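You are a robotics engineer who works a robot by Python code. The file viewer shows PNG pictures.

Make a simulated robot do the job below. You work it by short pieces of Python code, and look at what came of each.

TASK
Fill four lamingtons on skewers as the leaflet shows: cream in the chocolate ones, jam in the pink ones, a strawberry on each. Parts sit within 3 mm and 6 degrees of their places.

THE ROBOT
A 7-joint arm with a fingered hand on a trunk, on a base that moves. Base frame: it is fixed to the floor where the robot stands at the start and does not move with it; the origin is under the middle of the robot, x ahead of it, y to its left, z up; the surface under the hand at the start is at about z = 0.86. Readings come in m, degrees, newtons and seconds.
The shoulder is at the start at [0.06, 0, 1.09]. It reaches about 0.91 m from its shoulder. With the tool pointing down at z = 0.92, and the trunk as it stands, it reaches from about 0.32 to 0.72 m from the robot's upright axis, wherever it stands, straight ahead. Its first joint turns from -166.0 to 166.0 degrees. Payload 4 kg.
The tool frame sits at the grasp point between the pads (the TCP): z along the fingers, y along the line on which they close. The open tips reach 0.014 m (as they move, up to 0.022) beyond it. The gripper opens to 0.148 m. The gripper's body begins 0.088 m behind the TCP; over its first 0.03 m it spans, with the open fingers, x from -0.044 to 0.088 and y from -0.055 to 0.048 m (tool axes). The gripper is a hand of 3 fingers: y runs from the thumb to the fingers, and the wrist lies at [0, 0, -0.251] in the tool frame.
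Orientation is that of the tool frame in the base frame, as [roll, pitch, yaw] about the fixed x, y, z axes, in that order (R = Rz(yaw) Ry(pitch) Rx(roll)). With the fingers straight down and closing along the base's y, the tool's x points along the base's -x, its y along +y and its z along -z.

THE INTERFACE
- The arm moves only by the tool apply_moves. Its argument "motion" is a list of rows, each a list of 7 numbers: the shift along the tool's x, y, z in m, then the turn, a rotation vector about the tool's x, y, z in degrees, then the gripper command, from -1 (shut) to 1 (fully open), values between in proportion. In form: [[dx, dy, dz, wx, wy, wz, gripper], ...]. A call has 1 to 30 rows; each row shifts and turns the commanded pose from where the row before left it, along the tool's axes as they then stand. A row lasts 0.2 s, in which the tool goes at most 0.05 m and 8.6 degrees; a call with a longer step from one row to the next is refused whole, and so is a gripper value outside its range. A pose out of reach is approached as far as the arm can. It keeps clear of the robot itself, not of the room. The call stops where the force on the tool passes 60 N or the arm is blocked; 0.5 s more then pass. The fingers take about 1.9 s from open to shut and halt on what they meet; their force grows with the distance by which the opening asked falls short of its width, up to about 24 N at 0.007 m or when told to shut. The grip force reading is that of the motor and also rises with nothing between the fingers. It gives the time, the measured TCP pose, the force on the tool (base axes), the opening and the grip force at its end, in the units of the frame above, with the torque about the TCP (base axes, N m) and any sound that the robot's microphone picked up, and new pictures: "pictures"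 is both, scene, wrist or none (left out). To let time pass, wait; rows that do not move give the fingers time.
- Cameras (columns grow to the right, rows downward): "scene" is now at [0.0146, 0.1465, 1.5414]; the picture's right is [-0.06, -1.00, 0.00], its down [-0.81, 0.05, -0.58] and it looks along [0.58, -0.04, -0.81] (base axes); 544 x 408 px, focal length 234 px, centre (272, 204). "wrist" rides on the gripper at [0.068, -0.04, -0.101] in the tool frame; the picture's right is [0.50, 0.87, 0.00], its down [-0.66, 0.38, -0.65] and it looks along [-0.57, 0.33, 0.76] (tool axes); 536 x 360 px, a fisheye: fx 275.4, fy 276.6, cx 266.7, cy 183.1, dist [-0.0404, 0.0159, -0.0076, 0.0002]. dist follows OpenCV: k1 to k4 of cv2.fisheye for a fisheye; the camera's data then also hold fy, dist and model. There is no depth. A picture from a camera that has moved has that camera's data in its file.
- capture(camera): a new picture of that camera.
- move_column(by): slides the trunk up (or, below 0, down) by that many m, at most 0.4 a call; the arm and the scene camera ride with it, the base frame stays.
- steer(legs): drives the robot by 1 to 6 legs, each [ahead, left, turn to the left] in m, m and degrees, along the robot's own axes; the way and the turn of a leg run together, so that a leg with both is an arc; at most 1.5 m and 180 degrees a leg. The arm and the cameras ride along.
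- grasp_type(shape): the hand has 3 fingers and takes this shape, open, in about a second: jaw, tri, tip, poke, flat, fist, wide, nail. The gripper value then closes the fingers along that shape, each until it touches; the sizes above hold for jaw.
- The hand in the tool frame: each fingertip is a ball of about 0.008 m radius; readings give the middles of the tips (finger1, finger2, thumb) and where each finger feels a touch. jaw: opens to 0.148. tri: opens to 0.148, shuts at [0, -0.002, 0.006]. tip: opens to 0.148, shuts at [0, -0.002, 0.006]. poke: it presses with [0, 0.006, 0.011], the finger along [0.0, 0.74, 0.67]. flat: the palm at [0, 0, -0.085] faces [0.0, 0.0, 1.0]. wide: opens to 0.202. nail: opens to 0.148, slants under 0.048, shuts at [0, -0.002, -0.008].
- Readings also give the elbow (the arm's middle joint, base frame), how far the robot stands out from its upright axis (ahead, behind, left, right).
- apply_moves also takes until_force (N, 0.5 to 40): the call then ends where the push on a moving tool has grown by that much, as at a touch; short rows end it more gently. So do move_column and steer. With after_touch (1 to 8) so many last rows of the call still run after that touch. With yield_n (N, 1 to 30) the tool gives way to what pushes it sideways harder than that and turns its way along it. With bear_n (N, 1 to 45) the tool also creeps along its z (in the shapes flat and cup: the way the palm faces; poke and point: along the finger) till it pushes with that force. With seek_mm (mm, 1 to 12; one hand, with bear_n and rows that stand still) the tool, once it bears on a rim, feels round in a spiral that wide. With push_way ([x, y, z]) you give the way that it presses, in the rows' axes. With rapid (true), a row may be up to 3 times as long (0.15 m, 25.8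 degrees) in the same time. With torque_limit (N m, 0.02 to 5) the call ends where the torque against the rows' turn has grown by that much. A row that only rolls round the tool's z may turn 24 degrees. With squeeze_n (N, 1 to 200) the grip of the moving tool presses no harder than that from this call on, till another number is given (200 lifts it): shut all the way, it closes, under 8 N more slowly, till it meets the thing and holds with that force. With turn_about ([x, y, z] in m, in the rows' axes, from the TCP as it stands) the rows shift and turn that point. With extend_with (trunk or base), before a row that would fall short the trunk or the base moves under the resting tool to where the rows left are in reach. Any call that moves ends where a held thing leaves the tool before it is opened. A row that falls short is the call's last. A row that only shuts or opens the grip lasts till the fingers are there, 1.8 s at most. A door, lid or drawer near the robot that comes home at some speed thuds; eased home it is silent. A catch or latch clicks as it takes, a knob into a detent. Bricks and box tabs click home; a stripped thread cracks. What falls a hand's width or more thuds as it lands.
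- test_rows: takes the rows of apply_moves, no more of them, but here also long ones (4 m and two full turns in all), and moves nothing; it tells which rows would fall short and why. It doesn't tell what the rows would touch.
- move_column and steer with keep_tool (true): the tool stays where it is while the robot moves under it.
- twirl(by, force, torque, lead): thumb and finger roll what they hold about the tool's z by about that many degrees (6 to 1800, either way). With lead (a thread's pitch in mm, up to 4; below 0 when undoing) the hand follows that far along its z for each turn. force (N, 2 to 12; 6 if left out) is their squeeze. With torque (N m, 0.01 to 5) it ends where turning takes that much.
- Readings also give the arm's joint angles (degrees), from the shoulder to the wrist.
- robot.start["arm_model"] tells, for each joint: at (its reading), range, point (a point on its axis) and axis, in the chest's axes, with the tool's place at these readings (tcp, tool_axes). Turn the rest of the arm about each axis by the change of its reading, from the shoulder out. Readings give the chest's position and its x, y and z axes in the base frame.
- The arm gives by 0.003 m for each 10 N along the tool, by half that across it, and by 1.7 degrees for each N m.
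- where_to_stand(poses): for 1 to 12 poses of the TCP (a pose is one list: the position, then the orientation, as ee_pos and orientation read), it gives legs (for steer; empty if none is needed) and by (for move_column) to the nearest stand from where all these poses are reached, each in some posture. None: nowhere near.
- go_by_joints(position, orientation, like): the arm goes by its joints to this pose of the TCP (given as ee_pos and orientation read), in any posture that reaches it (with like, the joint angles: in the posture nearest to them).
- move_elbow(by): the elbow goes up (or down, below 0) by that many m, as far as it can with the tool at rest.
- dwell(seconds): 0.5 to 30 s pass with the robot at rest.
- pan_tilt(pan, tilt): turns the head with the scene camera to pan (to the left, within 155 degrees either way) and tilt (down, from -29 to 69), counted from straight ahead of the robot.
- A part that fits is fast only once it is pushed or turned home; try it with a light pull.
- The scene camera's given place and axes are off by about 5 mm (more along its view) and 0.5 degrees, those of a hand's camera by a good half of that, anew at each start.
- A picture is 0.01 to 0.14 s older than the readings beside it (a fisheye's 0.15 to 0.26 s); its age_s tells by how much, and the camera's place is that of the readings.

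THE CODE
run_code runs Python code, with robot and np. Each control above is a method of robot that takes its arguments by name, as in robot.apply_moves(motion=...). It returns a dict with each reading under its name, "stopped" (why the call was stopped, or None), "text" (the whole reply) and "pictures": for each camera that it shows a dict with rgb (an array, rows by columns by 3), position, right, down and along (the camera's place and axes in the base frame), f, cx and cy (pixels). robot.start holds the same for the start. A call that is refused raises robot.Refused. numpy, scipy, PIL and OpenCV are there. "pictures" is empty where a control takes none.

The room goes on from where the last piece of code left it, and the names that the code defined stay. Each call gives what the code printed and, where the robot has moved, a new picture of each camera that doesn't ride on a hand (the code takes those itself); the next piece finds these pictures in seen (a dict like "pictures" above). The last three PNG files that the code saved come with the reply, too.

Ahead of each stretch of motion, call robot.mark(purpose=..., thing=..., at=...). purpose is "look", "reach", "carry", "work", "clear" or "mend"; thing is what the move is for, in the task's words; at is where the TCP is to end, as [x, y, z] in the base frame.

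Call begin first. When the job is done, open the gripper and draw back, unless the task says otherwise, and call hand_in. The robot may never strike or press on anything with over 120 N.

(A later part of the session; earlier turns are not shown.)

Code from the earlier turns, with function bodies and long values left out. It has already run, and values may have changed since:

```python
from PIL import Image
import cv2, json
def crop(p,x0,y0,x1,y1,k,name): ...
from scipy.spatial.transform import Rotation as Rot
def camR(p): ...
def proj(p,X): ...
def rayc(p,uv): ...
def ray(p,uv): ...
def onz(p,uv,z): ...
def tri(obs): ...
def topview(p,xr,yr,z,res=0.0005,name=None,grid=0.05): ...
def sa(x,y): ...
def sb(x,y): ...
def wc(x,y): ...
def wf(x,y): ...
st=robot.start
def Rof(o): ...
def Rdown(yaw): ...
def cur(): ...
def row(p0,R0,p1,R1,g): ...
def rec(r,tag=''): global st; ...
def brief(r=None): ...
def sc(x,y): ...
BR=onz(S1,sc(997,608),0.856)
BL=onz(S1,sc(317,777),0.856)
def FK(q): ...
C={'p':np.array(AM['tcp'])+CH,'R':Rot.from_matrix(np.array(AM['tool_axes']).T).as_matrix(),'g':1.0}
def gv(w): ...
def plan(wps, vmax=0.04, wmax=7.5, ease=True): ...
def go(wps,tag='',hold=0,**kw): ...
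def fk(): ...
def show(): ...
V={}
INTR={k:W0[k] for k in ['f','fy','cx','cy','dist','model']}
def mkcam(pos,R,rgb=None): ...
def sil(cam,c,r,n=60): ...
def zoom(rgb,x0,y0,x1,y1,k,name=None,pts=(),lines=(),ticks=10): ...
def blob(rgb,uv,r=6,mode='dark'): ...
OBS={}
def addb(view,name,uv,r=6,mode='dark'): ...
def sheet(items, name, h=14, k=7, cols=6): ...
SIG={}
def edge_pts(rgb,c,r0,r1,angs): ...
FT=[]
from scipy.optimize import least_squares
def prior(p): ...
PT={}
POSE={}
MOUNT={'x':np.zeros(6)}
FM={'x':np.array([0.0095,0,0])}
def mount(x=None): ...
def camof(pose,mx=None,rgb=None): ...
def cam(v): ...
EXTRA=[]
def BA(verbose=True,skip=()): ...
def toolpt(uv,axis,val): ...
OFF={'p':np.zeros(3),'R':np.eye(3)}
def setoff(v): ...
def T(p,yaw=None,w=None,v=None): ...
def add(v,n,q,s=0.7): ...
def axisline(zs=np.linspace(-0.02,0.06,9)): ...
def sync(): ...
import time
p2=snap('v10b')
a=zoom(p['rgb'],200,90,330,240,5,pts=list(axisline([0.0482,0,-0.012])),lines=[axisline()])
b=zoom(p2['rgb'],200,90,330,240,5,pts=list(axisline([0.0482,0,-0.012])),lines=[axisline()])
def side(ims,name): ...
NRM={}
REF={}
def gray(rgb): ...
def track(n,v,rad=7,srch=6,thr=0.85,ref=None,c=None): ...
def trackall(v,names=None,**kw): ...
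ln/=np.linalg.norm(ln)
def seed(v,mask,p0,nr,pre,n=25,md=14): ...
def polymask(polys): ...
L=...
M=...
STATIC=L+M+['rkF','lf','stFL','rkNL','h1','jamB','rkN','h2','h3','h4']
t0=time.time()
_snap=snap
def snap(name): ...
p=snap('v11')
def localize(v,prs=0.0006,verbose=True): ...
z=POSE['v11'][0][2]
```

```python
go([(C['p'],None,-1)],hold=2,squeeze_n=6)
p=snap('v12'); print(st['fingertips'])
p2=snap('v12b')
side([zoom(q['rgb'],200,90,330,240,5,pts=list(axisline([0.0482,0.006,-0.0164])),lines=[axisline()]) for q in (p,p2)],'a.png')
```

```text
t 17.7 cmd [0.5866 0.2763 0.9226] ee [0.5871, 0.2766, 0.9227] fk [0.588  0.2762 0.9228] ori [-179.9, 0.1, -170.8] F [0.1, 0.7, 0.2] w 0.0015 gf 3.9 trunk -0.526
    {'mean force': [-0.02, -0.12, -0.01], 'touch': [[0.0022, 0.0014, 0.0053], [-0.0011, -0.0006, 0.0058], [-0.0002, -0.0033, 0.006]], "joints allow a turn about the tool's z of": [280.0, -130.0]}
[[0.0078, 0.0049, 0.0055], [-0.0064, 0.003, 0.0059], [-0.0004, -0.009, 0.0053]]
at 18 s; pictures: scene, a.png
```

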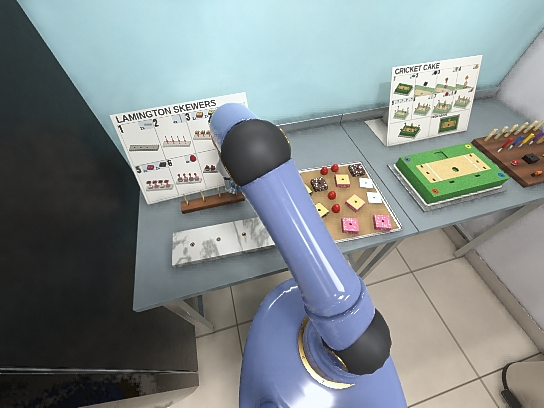

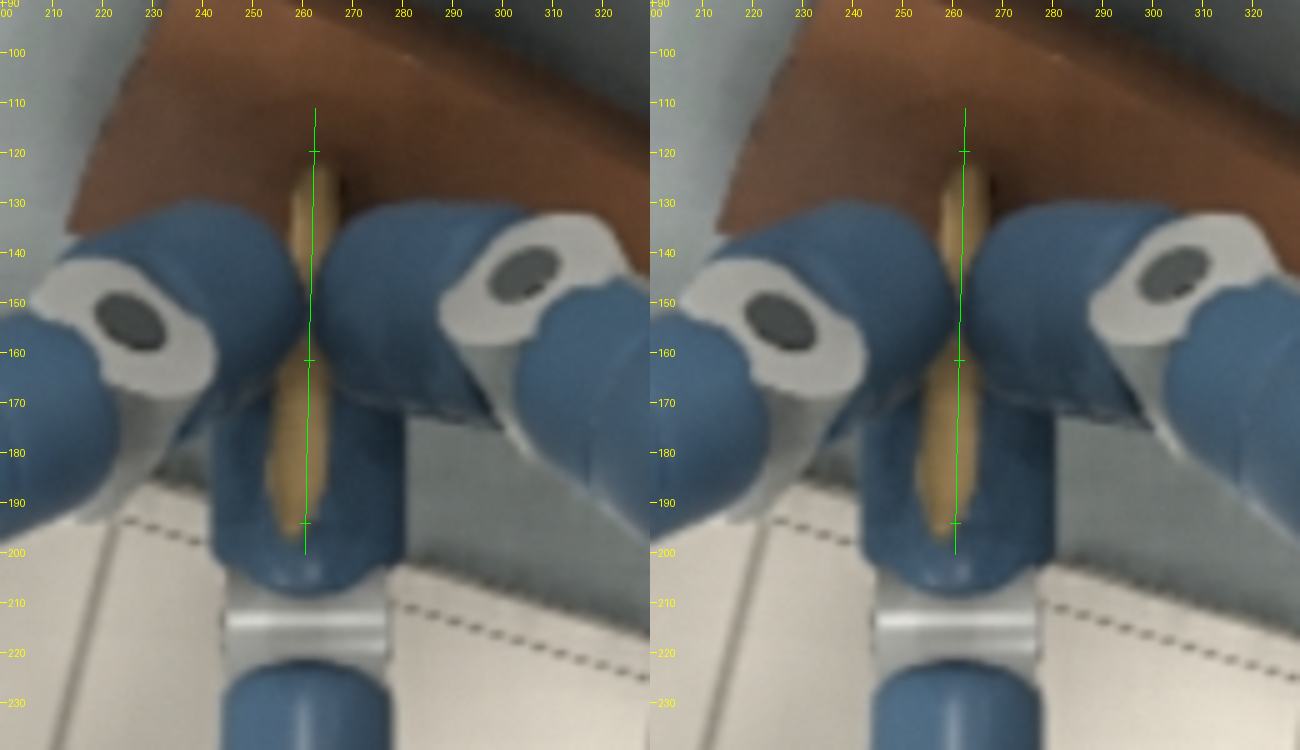

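```python
print(trackall('v12')); print(trackall('v10b'))
# v2, v3 were taken while the arm was still settling: looser priors
PS={'v2':(0.0015,0.4),'v3':(0.0012,0.15),'v4':(0.0008,0.1)}
import inspect
def BA(verbose=True,skip=(),show_pts=None):
    cnt={}
    for (v,n) in OBS: cnt[n]=cnt.get(n,0)+1
    names=sorted(n for n in cnt if cnt[n]>=2 and n not in skip)
    views=sorted({v for (v,n) in OBS if n in names}); pri={v:prior(V[v]) for v in views}
    for n in names:
        if n not in PT: PT[n]=tri([(cam(v),q) for (v,m),q in OBS.items() if m==n])[0]
    fv=sorted({v for v,_,_ in FT}); ps=np.array([[PS.get(v,(0.0005,0.07))[0]]*3+[np.radians(PS.get(v,(0.0005,0.07))[1])]*3 for v in views])
    d0=np.zeros((len(views),6))
    for i,v in enumerate(views):
        if v in POSE: d0[i,:3]=POSE[v][0]-pri[v][0]; d0[i,3:]=Rot.from_matrix(POSE[v][1]@pri[v][1].T).as_rotvec()
    x0=np.concatenate([MOUNT['x'],FM['x'],np.zeros(len(fv)*4),d0.ravel()]+[PT[n] for n in names]); o1=9; o2=o1+4*len(fv); o3=o2+6*len(views)
    K=[(v,n) for (v,n) in OBS if n in names]; iv=np.array([views.index(v) for v,n in K]); ip=np.array([names.index(n) for v,n in K]); Q=np.array([OBS[k] for k in K]); SG=np.array([SIG.get(k,0.4) for k in K])
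    P0=np.array([pri[v][0] for v in views]); R0_=np.array([pri[v][1] for v in views]); I0=mkcam(np.zeros(3),np.eye(3))
    def unpack(x):
        D=x[o2:o3].reshape(-1,6); return P0+D[:,:3],Rot.from_rotvec(D[:,3:]).as_matrix()@R0_,x[o3:].reshape(-1,3)
    def rep(x):
        Pp,Rr,X=unpack(x); pc,Rc=mount(x[:6]); return proj(I0,(np.einsum('nij,ni->nj',Rr[iv],X[ip]-Pp[iv])-pc)@Rc)-Q
    FTr=[(fv.index(v),fi,np.array(V[v]['st']['fingertips'][fi]),rayc(INTR,e),v) for v,fi,e in FT]
    def f(x):
        Pp,Rr,X=unpack(x); r=[x[:3]/0.003,x[3:6]/np.radians(0.35),(x[6:9]-[0.0095,0,0])/[0.002,0.001,0.001],(x[o2:o3].reshape(-1,6)/ps).ravel()]
        pc,Rc=mount(x[:6])
        for j,v in enumerate(fv): r.append(x[o1+4*j:o1+4*j+4]/[0.0004,0.0004,0.0004,0.003 if v=='v2' else 0.001 if v=='v3' else 0.0003])
        for j,fi,c,d,v in FTr:
            u=np.array([c[0],c[1],0]); u/=np.linalg.norm(u)
            c=c+u*(x[7]+x[o1+4*j+fi]+x[o1+4*j+3])+[0,0,x[8]]
            r.append((np.linalg.norm(np.cross(d@Rc.T,c-pc),axis=1)-x[6])/0.0006)
        r.append((rep(x)/SG[:,None]).ravel())
        if EXTRA:
            pd=dict(zip(names,X)); po={v:(Pp[i],Rr[i]) for i,v in enumerate(views)}
            for e in EXTRA: r.append(np.atleast_1d(e(pd,po,x[:6])))
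        return np.concatenate(r)
    s=least_squares(f,x0,x_scale=0.001,loss='soft_l1',f_scale=2,max_nfev=25); Pp,Rr,X=unpack(s.x)
    MOUNT['x']=s.x[:6]; FM['x']=s.x[6:9]; POSE.update({v:(Pp[i],Rr[i]) for i,v in enumerate(views)}); PT.update(zip(names,X))
    sd=np.sqrt(np.diag(np.linalg.inv(s.jac.T@s.jac))); E=rep(s.x)
    print('mount mm',np.round(s.x[:3]*1e3,2),'deg',np.round(np.degrees(s.x[3:6]),2),'sd',np.round(sd[:3]*1e3,2),np.round(np.degrees(sd[3:6]),2),'finger',np.round(s.x[6:9]*1e3,2),'cost',round(s.cost,1),len(s.fun)-len(s.x))
    if verbose:
        for i,v in enumerate(views):
            m=iv==i; print(v,'dpos',np.round(s.x[o2+6*i:o2+6*i+3]*1e3,2),'drot',np.round(np.degrees(s.x[o2+6*i+3:o2+6*i+6]),2),'n',m.sum(),'rms',np.round(np.sqrt((E[m]**2).mean()),2),[(names[a],np.round(b,1)) for a,b in zip(ip[m],E[m]) if np.abs(b).max()>1.2])
    for i,n in enumerate(names):
        if (show_pts is None and n[0] not in 'LM') or (show_pts and n in show_pts): print(n,X[i],np.round(sd[o3+3*i:o3+3*i+3]*1e3,1))
    if EXTRA: print('extra',[np.round(e(PT,POSE,MOUNT['x']),1) for e in EXTRA])
add('v11','sk4b',(263.5,126.8),0.7); add('v12','sk4b',(263.6,127.2),0.7)
def e_grip(P,po,mx):
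    c=camof(po['v12'],mx); tip=onz(c,(258,197.5),P['sk4u'][2]); b=P['sk4b']; g=po['v12'][0]+po['v12'][1]@np.array([0.0003,-0.0008,0.0057])
    m=b+(tip-b)*(g[2]-b[2])/(tip[2]-b[2]); return (m-g)[:2]/0.0006
def e_z(P,po,mx): return np.array([(P['sk4u'][2]-P['sk4t'][2])/0.0004,(P['sk1t'][2]-P['sk4t'][2])/0.0005,(P['sk4b'][2]-P['rkF'][2])/0.0005,(P['rkNL'][2]-P['rkF'][2])/0.0007]+[(P[n][2]-P['h4'][2])/0.0006 for n in ['h1','h3','stF','stFL','stNL']])
EXTRA[:]=[e_grip,e_z]
e_=[(0,(302.5,141),np.arange(120,260,12)),(1,(261.5,196),np.arange(185,360,14)),(2,(218,140),np.arange(-80,30,12))]
for fi,c_,an in e_: FT.append(('v8',fi,edge_pts(V['v8']['rgb'],c_,9 if fi==1 else 14,23 if fi==1 else 27,an)))
BA()
po=POSE['v12']; print(po[0], po[1].T@(PT['sk4b']-po[0]))
```

```text
['L2', 'L3', 'L6', 'L8', 'L9', 'L11', 'L12', 'L13', 'L14', 'L15', 'L16', 'rkF', 'lf', 'stFL', 'rkNL', 'rkN']
['L2', 'L3', 'L6', 'L8', 'L9', 'L11', 'L12', 'L13', 'L14', 'L16', 'rkF', 'lf', 'stFL', 'rkNL', 'rkN']
mount mm [ 2.24  0.71 -0.84] deg [-0.34  0.44 -0.24] sd [0.63 0.36 1.23] [0.1  0.11 0.1 ] finger [10.11  2.27  0.17] cost 85.9 485
v0 dpos [-0.2   0.05  0.01] drot [0.02 0.   0.02] n 23 rms 0.28 []
v1 dpos [0.51 0.16 0.35] drot [ 0.03 -0.04 -0.03] n 19 rms 0.3 []
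v10b dpos [-0.04 -0.12  0.  ] drot [-0.01 -0.01  0.  ] n 15 rms 0.09 []
v11 dpos [-0.31 -0.44 -0.51] drot [-0.    0.01 -0.01] n 17 rms 0.1 []
v12 dpos [-0.21 -0.26 -0.19] drot [ 0.02  0.01 -0.  ] n 17 rms 0.2 []
v2 dpos [ 0.21 -0.05  1.07] drot [-0.35  0.13 -0.73] n 30 rms 0.23 []
v3 dpos [-0.86 -0.42 -1.03] drot [-0.08  0.11  0.04] n 33 rms 0.15 []
v4 dpos [-0.82  0.52 -0.09] drot [-0.03 -0.05  0.  ] n 18 rms 0.25 []
v5 dpos [0.5  0.71 1.26] drot [ 0.01 -0.03  0.04] n 16 rms 0.08 []
v8 dpos [ 0.19 -0.61 -0.11] drot [ 0.02 -0.01 -0.04] n 30 rms 0.12 []
v9 dpos [ 0.06  0.42 -0.29] drot [-0.01  0.02  0.01] n 18 rms 0.12 []
cbA [ 0.504 -0.007  0.883] [2.5 1.1 5. ]
cbB [0.595  0.0366 0.8814] [1.2 0.6 1.9]
h1 [0.3968 0.4042 0.8818] [0.8 1.1 1.5]
h3 [0.4237 0.2472 0.8818] [0.7 0.9 1.6]
h4 [0.4372 0.1684 0.8818] [0.7 0.7 1.5]
jamB [0.6647 0.0605 0.8702] [0.8 0.7 1.5]
lf [0.6832 0.1876 0.8647] [1.2 0.6 1.7]
pbA [ 0.5321 -0.1396  0.8838] [3.  1.3 5.1]
pbB [ 0.639  -0.1182  0.8811] [1.7 0.9 2.2]
rkF [0.6132 0.2575 0.8785] [0.8 0.5 1.7]
rkN [0.5738 0.2485 0.8624] [0.7 0.5 1.8]
rkNL [0.5257 0.4632 0.8787] [0.6 2.1 1.7]
sk1t [0.5513 0.4441 0.9425] [0.7 2.5 1.5]
sk3t [0.5808 0.3417 0.9346] [6.  9.6 7.8]
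sk4b [0.5883 0.2779 0.8787] [0.7 0.6 1.7]
sk4t [0.5883 0.278  0.9425] [0.8 0.7 1.4]
sk4u [0.5835 0.2777 0.9427] [0.6 0.5 1.4]
stF [0.5014 0.1195 0.8819] [1.  0.8 1.6]
stFL [0.4407 0.4719 0.8818] [0.8 1.6 1.6]
stNL [0.3316 0.4547 0.8817] [1.4 2.4 1.6]
extra [array([0.4, 0.9]), array([ 0.3, -0. ,  0.2,  0.2,  0.1,  0.1,  0.2,  0. , -0.1])]
[0.5876 0.2763 0.9226] [-0.0009  0.0014  0.0439]
at 18 s; pictures: none, as the robot has not moved
```

```python
robot.mark(purpose='carry',thing='skewer',at=[0.437,0.168,0.926])
setoff('v12'); p0=C['p'].copy()
r=go([(p0+[0.0008,0.0015,0.001],None,None),(p0+[0.0008,0.0015,0.009],None,None,0.008),(p0+[0.0008,0.0015,0.037],None,None,0.014),T([0.58,0.272,0.966],9.5,None),T([0.45,0.178,0.966],9.5,None,0.035),T([0.4372,0.1684,0.956],9.5,None,0.012)],hold=1)
if r['stopped']: sync()
p=snap('v13'); print(st['fingertips']); print(trackall('v13')); localize('v13'); c=cam('v13')
crop(p,0,0,536,360,2,'a.png'); zoom(p['rgb'],210,70,320,210,7,'b.png',pts=list(axisline([0.07,0.06,0.05,0,-0.02]))+[proj(c,PT['h4'])],lines=[axisline()])
```

```text
off [ 1.0028 -0.0324 -0.0331] [ 0.0137 -0.2403  0.063 ]
t 20.5 cmd [0.4362 0.1684 0.956 ] ee [0.437, 0.1694, 0.9542] fk [0.437  0.1689 0.9559] ori [179.8, -0.1, -170.4] F [-1.0, -0.7, -0.6] w 0.002 gf 4.3 trunk -0.526
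    {'touch': [[0.003, 0.0002, 0.0055], [-0.0006, -0.0003, 0.0054], [0.0002, -0.0031, 0.006]], "joints allow a turn about the tool's z of": [310.0, -90.0]}
[[0.0082, 0.0036, 0.0066], [-0.0059, 0.0045, 0.0062], [-0.0004, -0.009, 0.0053]]
['L7', 'L8', 'L9', 'L11', 'L12', 'L13', 'L15', 'L16', 'L20', 'M0', 'M1', 'M3', 'M4', 'M5', 'stFL', 'h1', 'h2', 'h4']
v13 pose [0.437  0.1689 0.9564] d [0.75 0.03 1.21] [ 0.03 -0.11 -0.03] n 15 rms 0.26
at 21 s; pictures: scene, a.png, b.png
```

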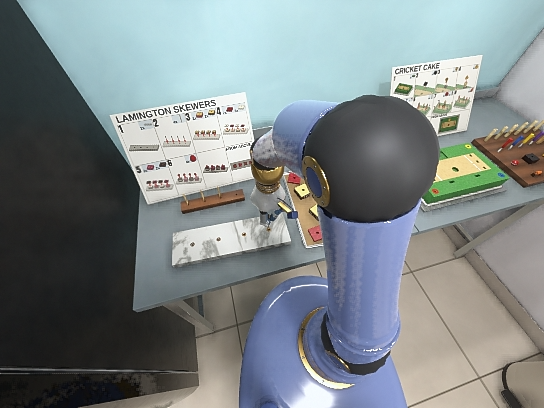

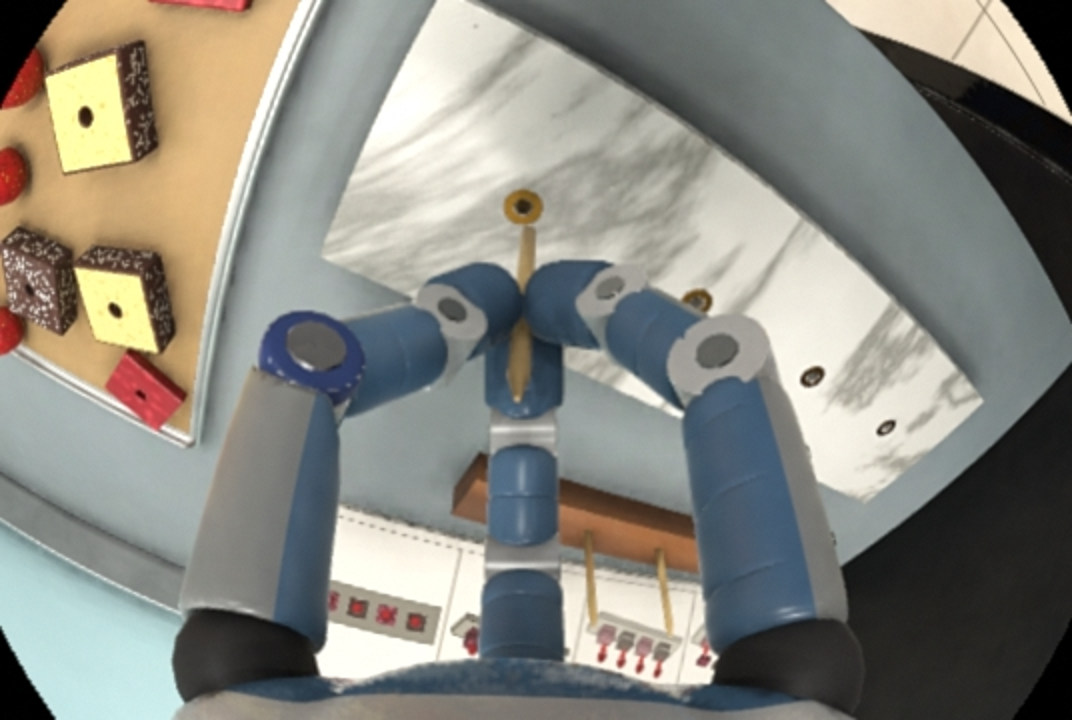

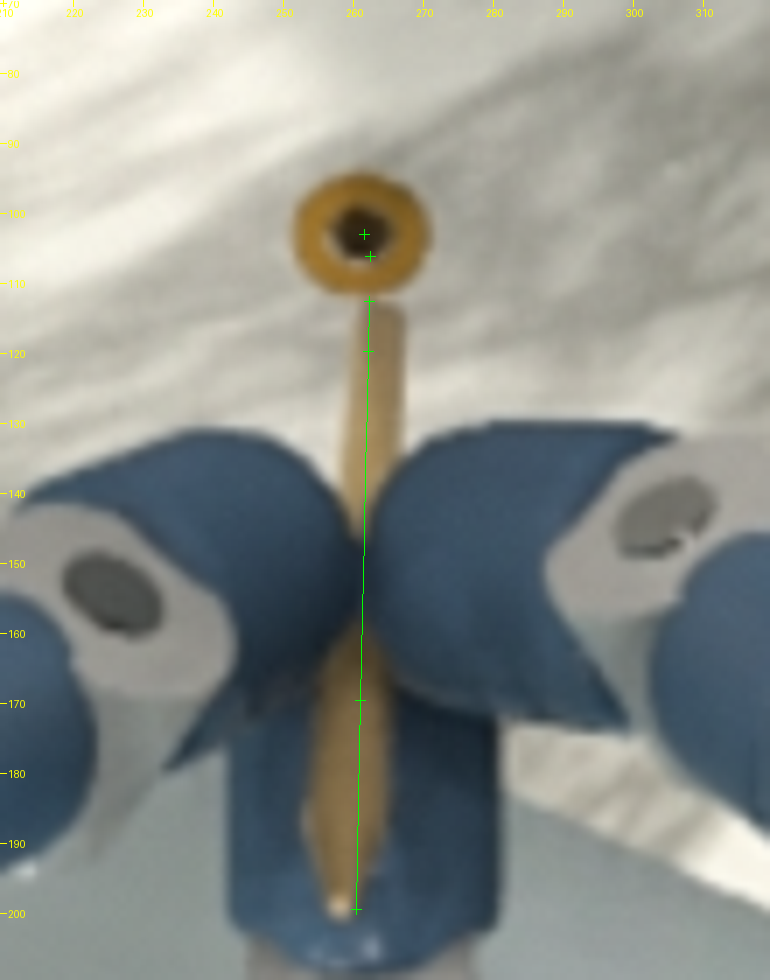

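```python
setoff('v13')
foot=toolpt((264.2,115.3),2,0.055); print('foot',foot)
Rt=Rdown(9.5); tgt=PT['h4']+[0,0,0.002]-Rt@foot; print(tgt)
go([T(tgt,9.5,None,0.01)],hold=1)
p=snap('v14'); print(trackall('v14')); localize('v14'); c=cam('v14'); setoff('v14')
zoom(p['rgb'],235,85,295,145,14,'a.png',pts=[proj(c,PT['h4']),(264.2,115.3)],ticks=5)
po=POSE['v14']; print('foot world',po[0]+po[1]@foot,PT['h4'])
```

```text
off [0.8524 0.4399 0.3224] [ 0.1813 -0.1943  0.2403]
foot [0.0011 0.0008 0.055 ]
[0.4384 0.1678 0.9388]
t 21.6 cmd [0.4375 0.1673 0.9385] ee [0.4382, 0.1664, 0.9369] fk [0.4389 0.166  0.938 ] ori [179.9, -0.2, -170.8] F [-0.4, -0.1, 0.3] w 0.0025 gf 4.1 trunk -0.526
    {'touch': [[0.0025, 0.001, 0.0059], [-0.0014, -0.0001, 0.0054], [-0.0002, -0.0029, 0.0065]], "joints allow a turn about the tool's z of": [310.0, -90.0]}
['L7', 'L11', 'L13', 'L15', 'L16', 'L20', 'M0', 'M1', 'M5', 'stFL', 'h1', 'jamB', 'h2']
v14 pose [0.4385 0.166  0.9375] d [0.48 0.06 0.14] [ 0.05 -0.1   0.06] n 13 rms 0.78
off [ 0.9732 -1.352  -0.9308] [ 0.306  -0.0828  0.0271]
foot world [0.4372 0.1668 0.8825] [0.4372 0.1684 0.8818]
at 22 s; pictures: scene, a.png
```

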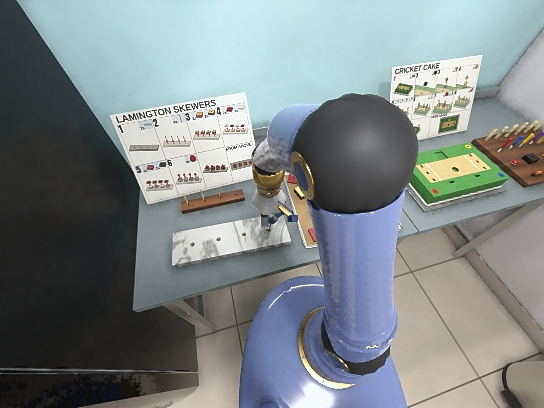

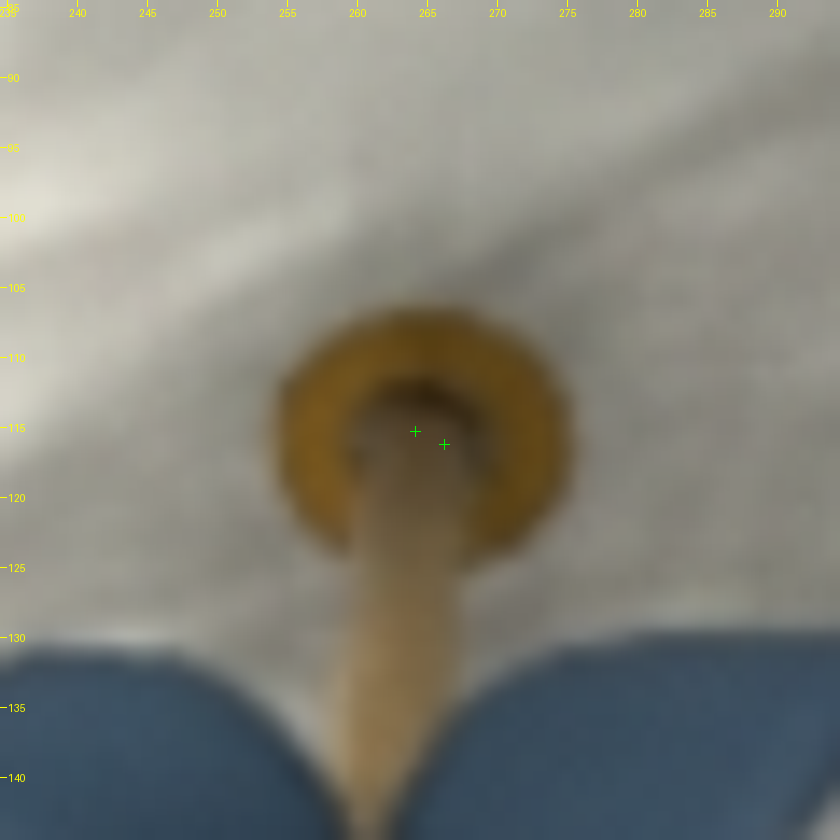

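```python
robot.mark(purpose='work',thing='skewer',at=[0.4385,0.166,0.923])
p0=C['p'].copy()
r=go([(p0+[0,0.0003,-0.018],None,None,0.002)],until_force=3)
if r['stopped']: sync()
print(st['text'])
p=snap('v15'); zoom(p['rgb'],210,90,320,220,7,'a.png',pts=[(258,200.5)],ticks=10)
```

```text
t 24.2 cmd [0.4375 0.1676 0.9205] ee [0.4385, 0.1674, 0.9223] fk [0.4388 0.1674 0.9236] ori [179.9, -0.2, -170.8] F [0.2, -0.9, 1.3] w 0.0035 gf 4.9 trunk -0.526
    {'stopped': "stopped in row 10: the force on the tool changed by as much as was asked; the commanded pose now lies on the row's line, as far along as the tool got", 'touch': [[0.0034, 0.0016, 0.006], [-0.0013, 0.0004, 0.0061], [-0.0003, -0.003, 0.0046]], "joints allow a turn about the tool's z of": [310.0, -150.0], 'stopped in row 10': "the force on the tool changed by as much as was asked; the commanded pose now lies on the row's line, as far along as the tool got"}
clock: 24.2
ee_pos: [0.4385, 0.1674, 0.9223]
orientation: [179.9, -0.2, -170.8]
ft_force: [0.2, -0.9, 1.3]
ft_torque: [0.02, 0.0, 0.0]
grip_width: 0.0035
gripper_force: 4.9
shape: jaw
fingertips: [[0.0082, 0.0036, 0.0066], [-0.0053, 0.0042, 0.0043], [0.0003, -0.0091, 0.0052]]
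touch: [[0.0034, 0.0016, 0.006], [-0.0013, 0.0004, 0.0061], [-0.0003, -0.003, 0.0046]]
joint angles: [-43.2, 16.9, -23.8, 126.1, 10.9, 39.0, -87.5]
elbow: [0.2123, 0.1132, 1.4052]
joints allow a turn about the tool's z of: [310.0, -150.0]
trunk travel left (down, up): [-0.526, 0.064]
robot x, y, heading: [0.0514, 0.0343, 0.1]
stands out: [0.441, 0.327, 0.328, 0.294]
chest position: [0.0503, 0.0348, 1.0891]
chest axes: [[1.0, 0.0, 0.0], [0.0, 1.0, -0.0001], [0.0, 0.0001, 1.0]]
head pan, tilt: [-3.4, 54.4]
stopped in row 10: the force on the tool changed by as much as was asked; the commanded pose now lies on the row's line, as far along as the tool got
at 24 s; pictures: scene, a.png
```

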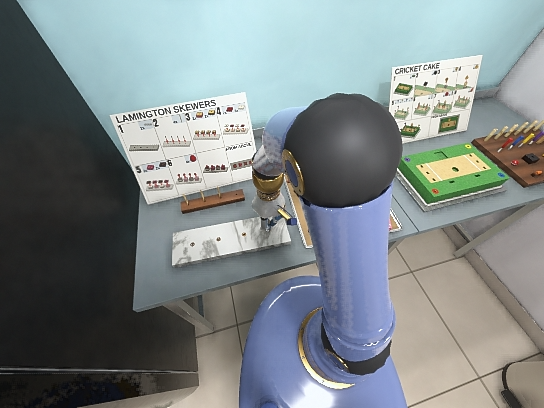

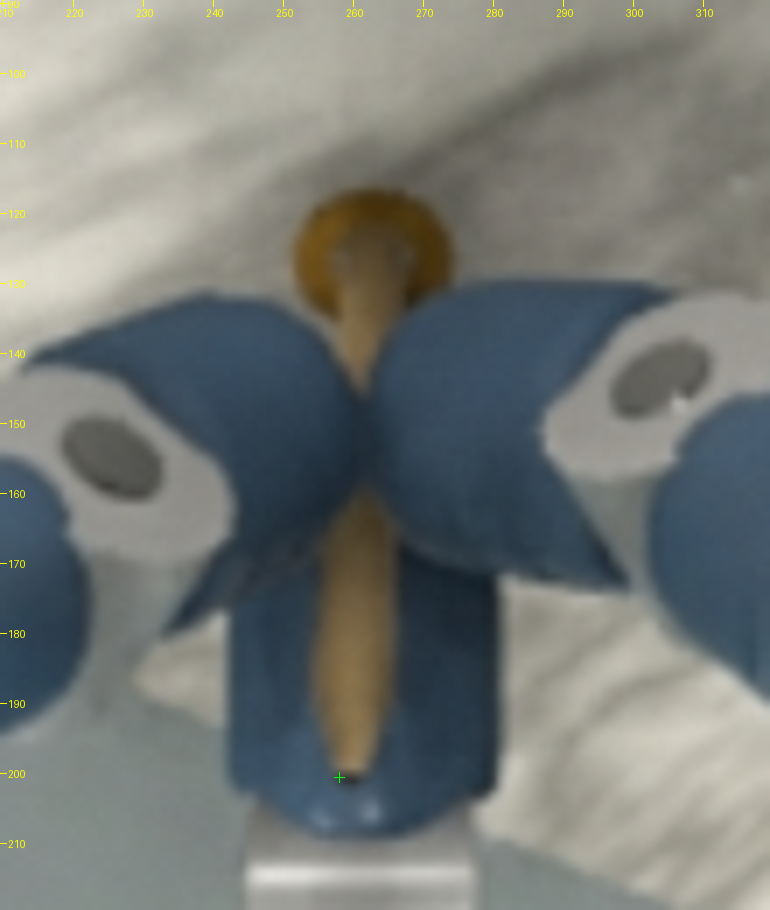

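```python
z0=fk()[0][2]
r=robot.apply_moves(motion=[[0,0,0,0,0,0,-1]]*5,bear_n=7); rec(r,'press'); sync(); show(); print(st['fingertips'], fk()[0][2]-z0)
p=snap('v16'); zoom(p['rgb'],210,90,320,220,7,'a.png',pts=[(259.3,201)],ticks=10)
```

```text
t 25.7 cmd [0.438  0.1669 0.9218] ee [0.4372, 0.1669, 0.9216] fk [0.4385 0.1668 0.922 ] ori [179.9, -0.2, -170.8] F [0.6, 0.1, 6.1] w 0.0019 gf 6.0 trunk -0.526
    {'mean force': [0.07, -0.03, 4.9], 'touch': [[0.0029, 0.0014, 0.0063], [-0.0026, 0.0, 0.0061], [0.0005, -0.0037, 0.0046]], "joints allow a turn about the tool's z of": [310.0, -150.0]}
[[0.0075, 0.0038, 0.0056], [-0.0062, 0.0039, 0.0058], [0.0004, -0.0077, 0.0048]] -0.0016149981861575124
at 26 s; pictures: scene, a.png
```

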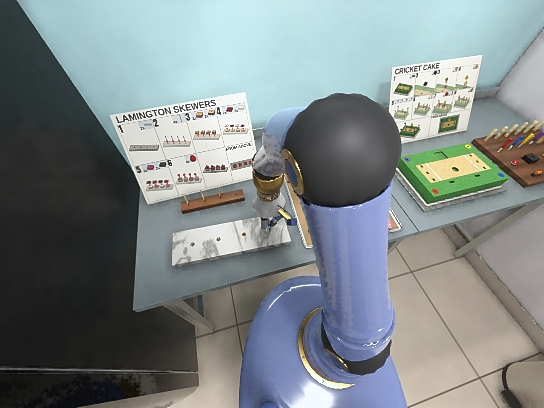

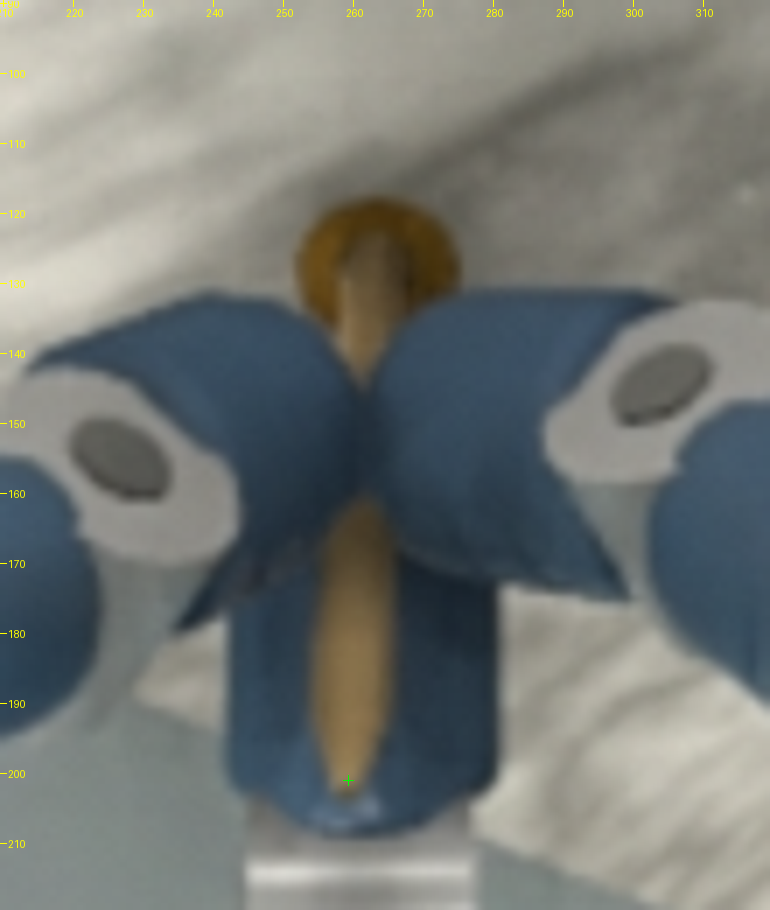

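```python
z0=fk()[0][2]
r=robot.apply_moves(motion=[[0,0,-0.002,0,0,0,-1],[0,0,-0.002,0,0,0,-1],[0,0,0,0,0,0,-1],[0,0,0,0,0,0,-1],[0,0,0,0,0,0,-1]]); rec(r,'pull'); sync(); show(); print(st['fingertips'], fk()[0][2]-z0)
p=snap('v17'); zoom(p['rgb'],210,90,320,220,7,'a.png',pts=[(259.3,203.5)],ticks=10)
```

```text
t 26.9 cmd [0.4382 0.167  0.9227] ee [0.4376, 0.1665, 0.9221] fk [0.4386 0.1673 0.9231] ori [179.9, -0.2, -170.8] F [0.6, -0.2, 0.2] w 0.0028 gf 4.1 trunk -0.525
    {'mean force': [-0.13, 0.15, 0.2], 'touch': [[0.0029, 0.0009, 0.0065], [-0.001, 0.0016, 0.0053], [-0.0001, -0.0032, 0.0048]], "joints allow a turn about the tool's z of": [310.0, -150.0]}
[[0.0086, 0.0048, 0.0068], [-0.0063, 0.0037, 0.0055], [-0.0001, -0.0088, 0.0048]] 0.0011273810890942704
at 27 s; pictures: scene, a.png
```

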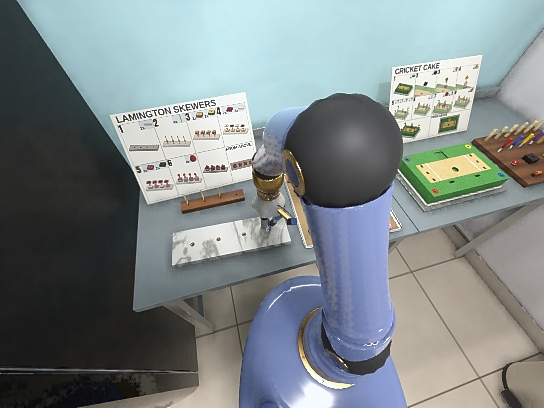

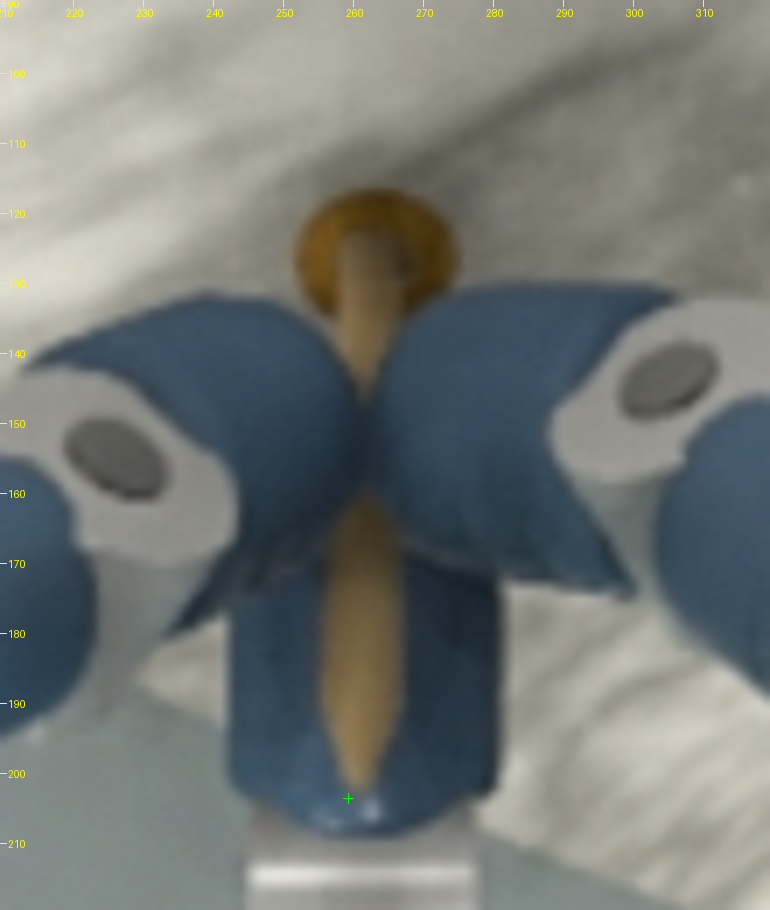

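```python
z0=fk()[0][2]
r=robot.apply_moves(motion=[[0,0,-0.0025,0,0,0,-1],[0,0,0,0,0,0,-1],[0,0,0,0,0,0,-1],[0,0,0,0,0,0,-1]]); rec(r,'pull'); sync(); show(); print(st['fingertips'], fk()[0][2]-z0)
p=snap('v18'); zoom(p['rgb'],210,90,320,220,7,'a.png',pts=[(260.5,202.5)],ticks=10)
```

```text
t 27.7 cmd [0.4383 0.1673 0.9255] ee [0.4376, 0.1674, 0.9252] fk [0.4388 0.1672 0.9257] ori [179.9, -0.2, -170.8] F [-0.1, 0.0, -0.2] w 0.0028 gf 4.2 trunk -0.525
    {'mean force': [-0.18, -0.08, -0.5], 'touch': [[0.0021, 0.0012, 0.0067], [-0.0012, 0.0003, 0.006], [-0.0004, -0.0029, 0.0047]], "joints allow a turn about the tool's z of": [310.0, -100.0]}
[[0.0086, 0.0048, 0.0068], [-0.0063, 0.0037, 0.0055], [-0.0001, -0.0088, 0.0048]] 0.0025959872778245074
at 28 s; pictures: scene, a.png
```

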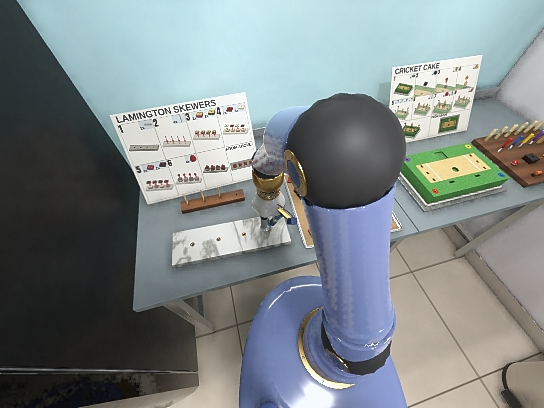

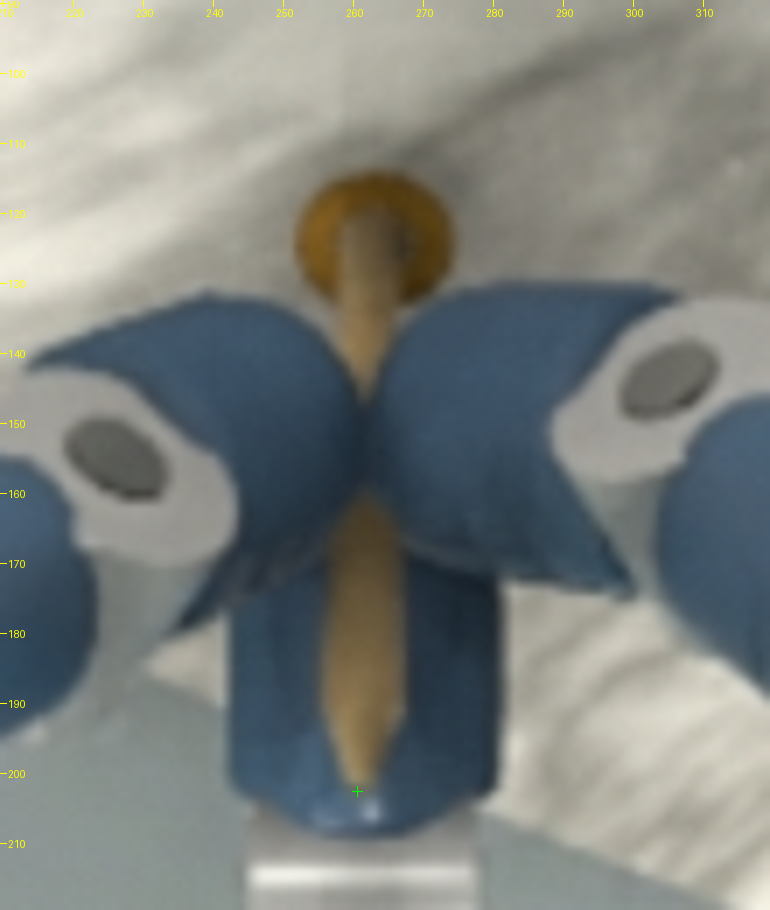

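```python
z0=fk()[0][2]
r=robot.apply_moves(motion=[[0,0,0.0025,0,0,0,-1]]+[[0,0,0,0,0,0,-1]]*7,bear_n=13,squeeze_n=11); rec(r,'press'); sync(); show(); print(st['fingertips'], fk()[0][2]-z0)
p=snap('v19'); zoom(p['rgb'],210,90,320,220,7,'a.png',pts=[(260.5,202.5)],ticks=10)
```

```text
t 29.5 cmd [0.4394 0.168  0.918 ] ee [0.4394, 0.1682, 0.9183] fk [0.4393 0.1679 0.9178] ori [179.9, -0.1, -170.9] F [1.4, 0.4, 11.4] w 0.0036 gf 11.3 trunk -0.525
    {'mean force': [0.22, 0.18, 10.21], 'touch': [[0.0027, 0.0022, 0.0051], [-0.0007, 0.0012, 0.0054], [-0.0002, -0.002, 0.005]], "joints allow a turn about the tool's z of": [310.0, -150.0]}
[[0.007, 0.0037, 0.0047], [-0.0063, 0.0038, 0.0055], [0.0003, -0.0083, 0.0047]] -0.007947910451991724
at 30 s; pictures: scene, a.png
```

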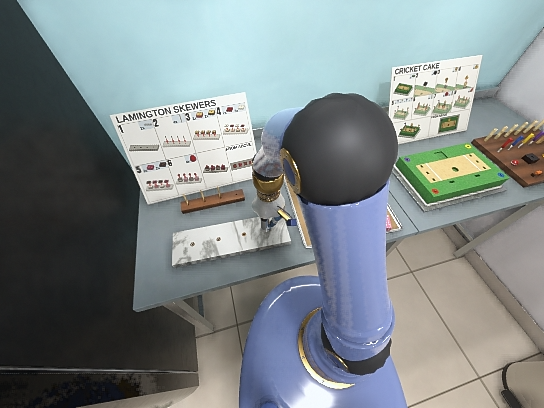

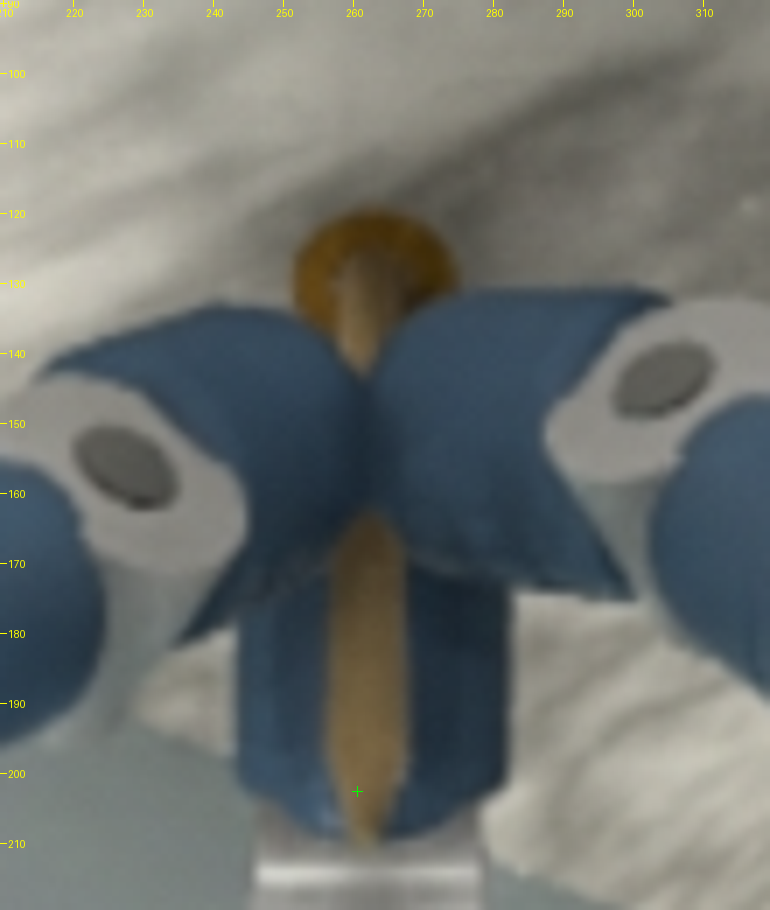

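```python
C['p'][2]-=0.005
robot.mark(purpose='clear',thing='skewer',at=[0.439,0.168,0.975])
p0=C['p'].copy(); OFF['p']=np.array([0.0005,0,0]); OFF['R']=np.eye(3)
go([(p0+[0,0,0.004],None,gv(0.028)),(p0+[0,0,0.005],None,gv(0.028)),(p0+[0,0,0.008],None,gv(0.028)),(p0+[0,0,0.062],None,None,0.02)])
p=snap('v20'); print(trackall('v20')); localize('v20'); setoff('v20'); c=cam('v20'); crop(p,0,0,536,360,2,'a.png')
SK={4:np.array([0.5883,0.2779]),1:PT['sk1t'][:2]}; SK[3]=SK[4]+(SK[1]-SK[4])/3; SK[2]=SK[4]+2*(SK[1]-SK[4])/3
items=[]
for v in ['v2','v4','v7','v13','v14','v20']:
    for k in (1,2,3):
        q=proj(cam(v),[*SK[k],0.9425])
        if 12<q[0]<524 and 12<q[1]<348: items.append((v,'sk%d'%k,q))
items.append(('v20','h4tip',proj(c,[*PT['h4'][:2],0.9435])))
sheet(items,'b.png',h=10,k=10)
```

```text
t 31.2 cmd [0.4394 0.168  0.975 ] ee [0.4361, 0.1688, 0.9751] fk [0.437  0.1681 0.975 ] ori [179.9, -0.1, -170.8] F [-0.4, -0.4, 0.4] w 0.0276 gf 0.1 trunk -0.525
    {"joints allow a turn about the tool's z of": [310.0, -90.0]}
['L3', 'L5', 'L7', 'L8', 'L9', 'L11', 'L12', 'L13', 'L15', 'L16', 'L20', 'M1', 'M3', 'lf', 'h1', 'jamB', 'h4']
v20 pose [0.4365 0.1685 0.9755] d [ 0.01 -0.14  0.34] [ 0.01 -0.05 -0.02] n 17 rms 0.24
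off [-2.8439  0.4638  0.5124] [-0.0231 -0.0529  0.0178]
at 31 s; pictures: scene, a.png, b.png
```

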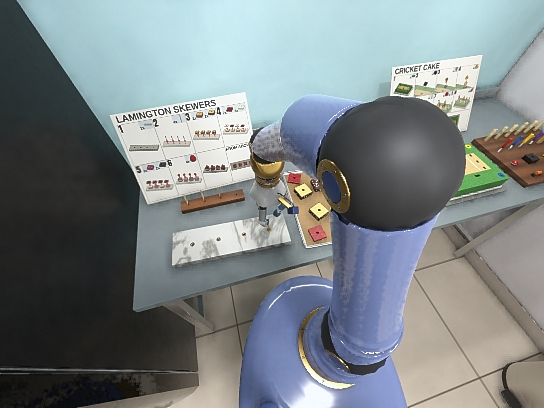

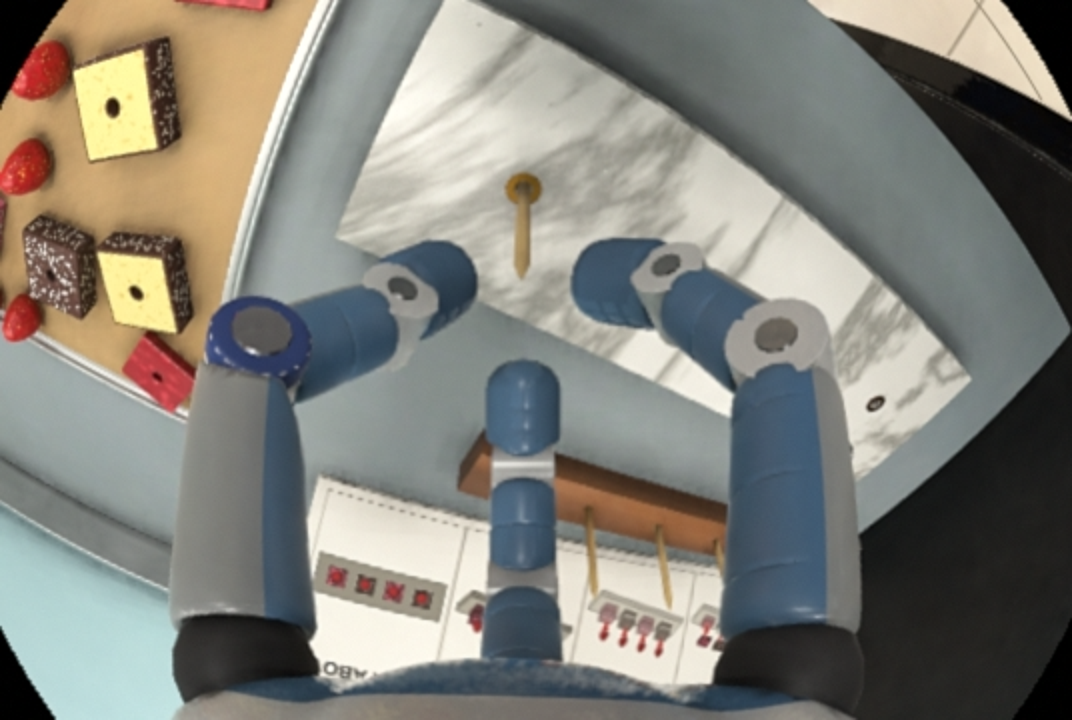

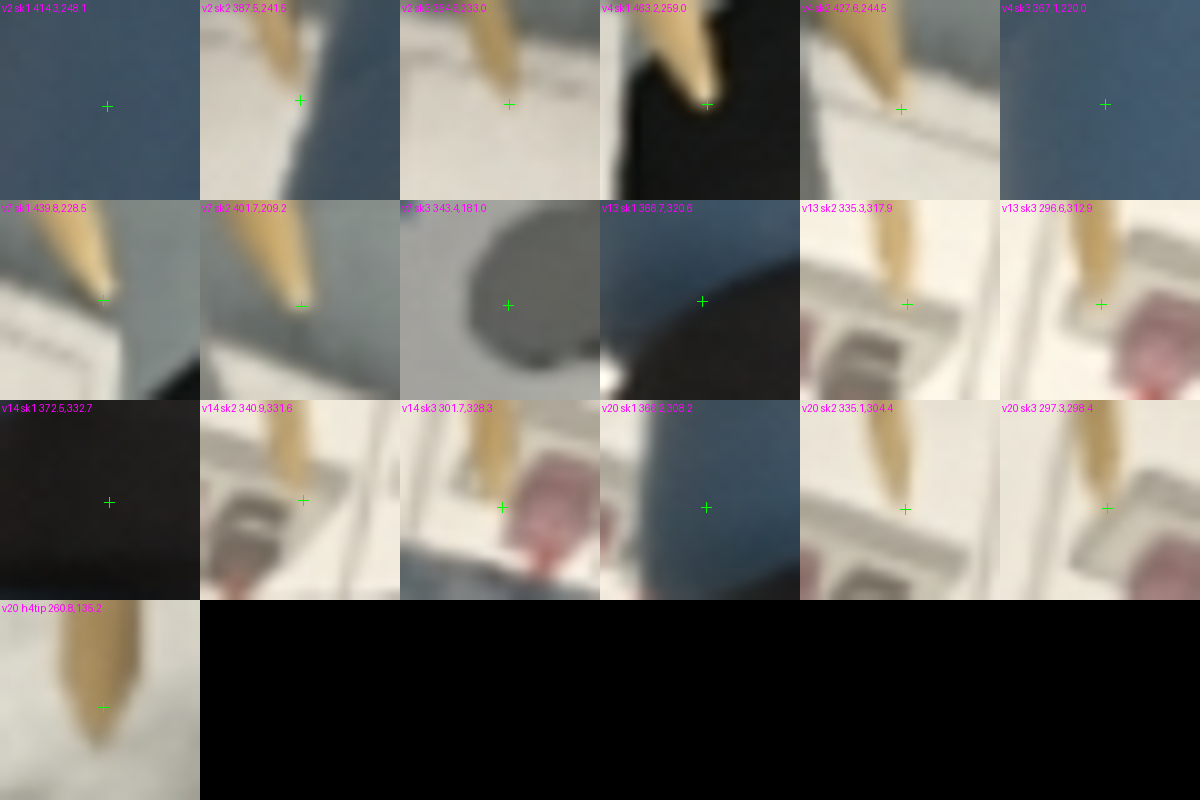

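```python
def look(name,verbose=True):
    p=snap(name); trackall(name); localize(name,verbose=verbose); setoff(name); return cam(name)
def tipview(name,X,fn,extra=()):
    c=cam(name); z=POSE[name][0][2]; q=proj(c,X)
    return zoom(V[name]['rgb'],225,90,300,215,8,fn,pts=[q]+list(extra),lines=[axisline()],ticks=5)
robot.mark(purpose='reach',thing='skewer',at=[*SK[3],0.9225])
OFF['p']=np.array([-0.001,0.0,0.0])
go([T([0.46,0.195,0.978],9.5,None),T([SK[3][0]-0.012,SK[3][1]-0.012,0.975],9.5,None),T([*SK[3],0.962],9.5,None),T([*SK[3],0.944],9.5,None,0.012)],hold=1)
c=look('v21'); tipview('v21',[*SK[3],0.9425],'a.png',[proj(c,[*SK[3],0.8785])]); print(SK[3])
```

```text
t 33.6 cmd [0.577  0.3333 0.944 ] ee [0.5762, 0.3333, 0.9441] fk [0.5762 0.3319 0.9431] ori [-179.7, -0.1, -170.3] F [-0.8, 0.6, -0.4] w 0.0283 gf 0.2 trunk -0.525
    {"joints allow a turn about the tool's z of": [270.0, -130.0]}
v21 pose [0.576  0.3323 0.9444] d [-0.15 -0.33  1.29] [0.04 0.02 0.  ] n 14 rms 0.68
off [-0.9941 -0.9576  0.3661] [-0.2728 -0.0616  0.2062]
[0.576  0.3333]
at 34 s; pictures: scene, a.png
```

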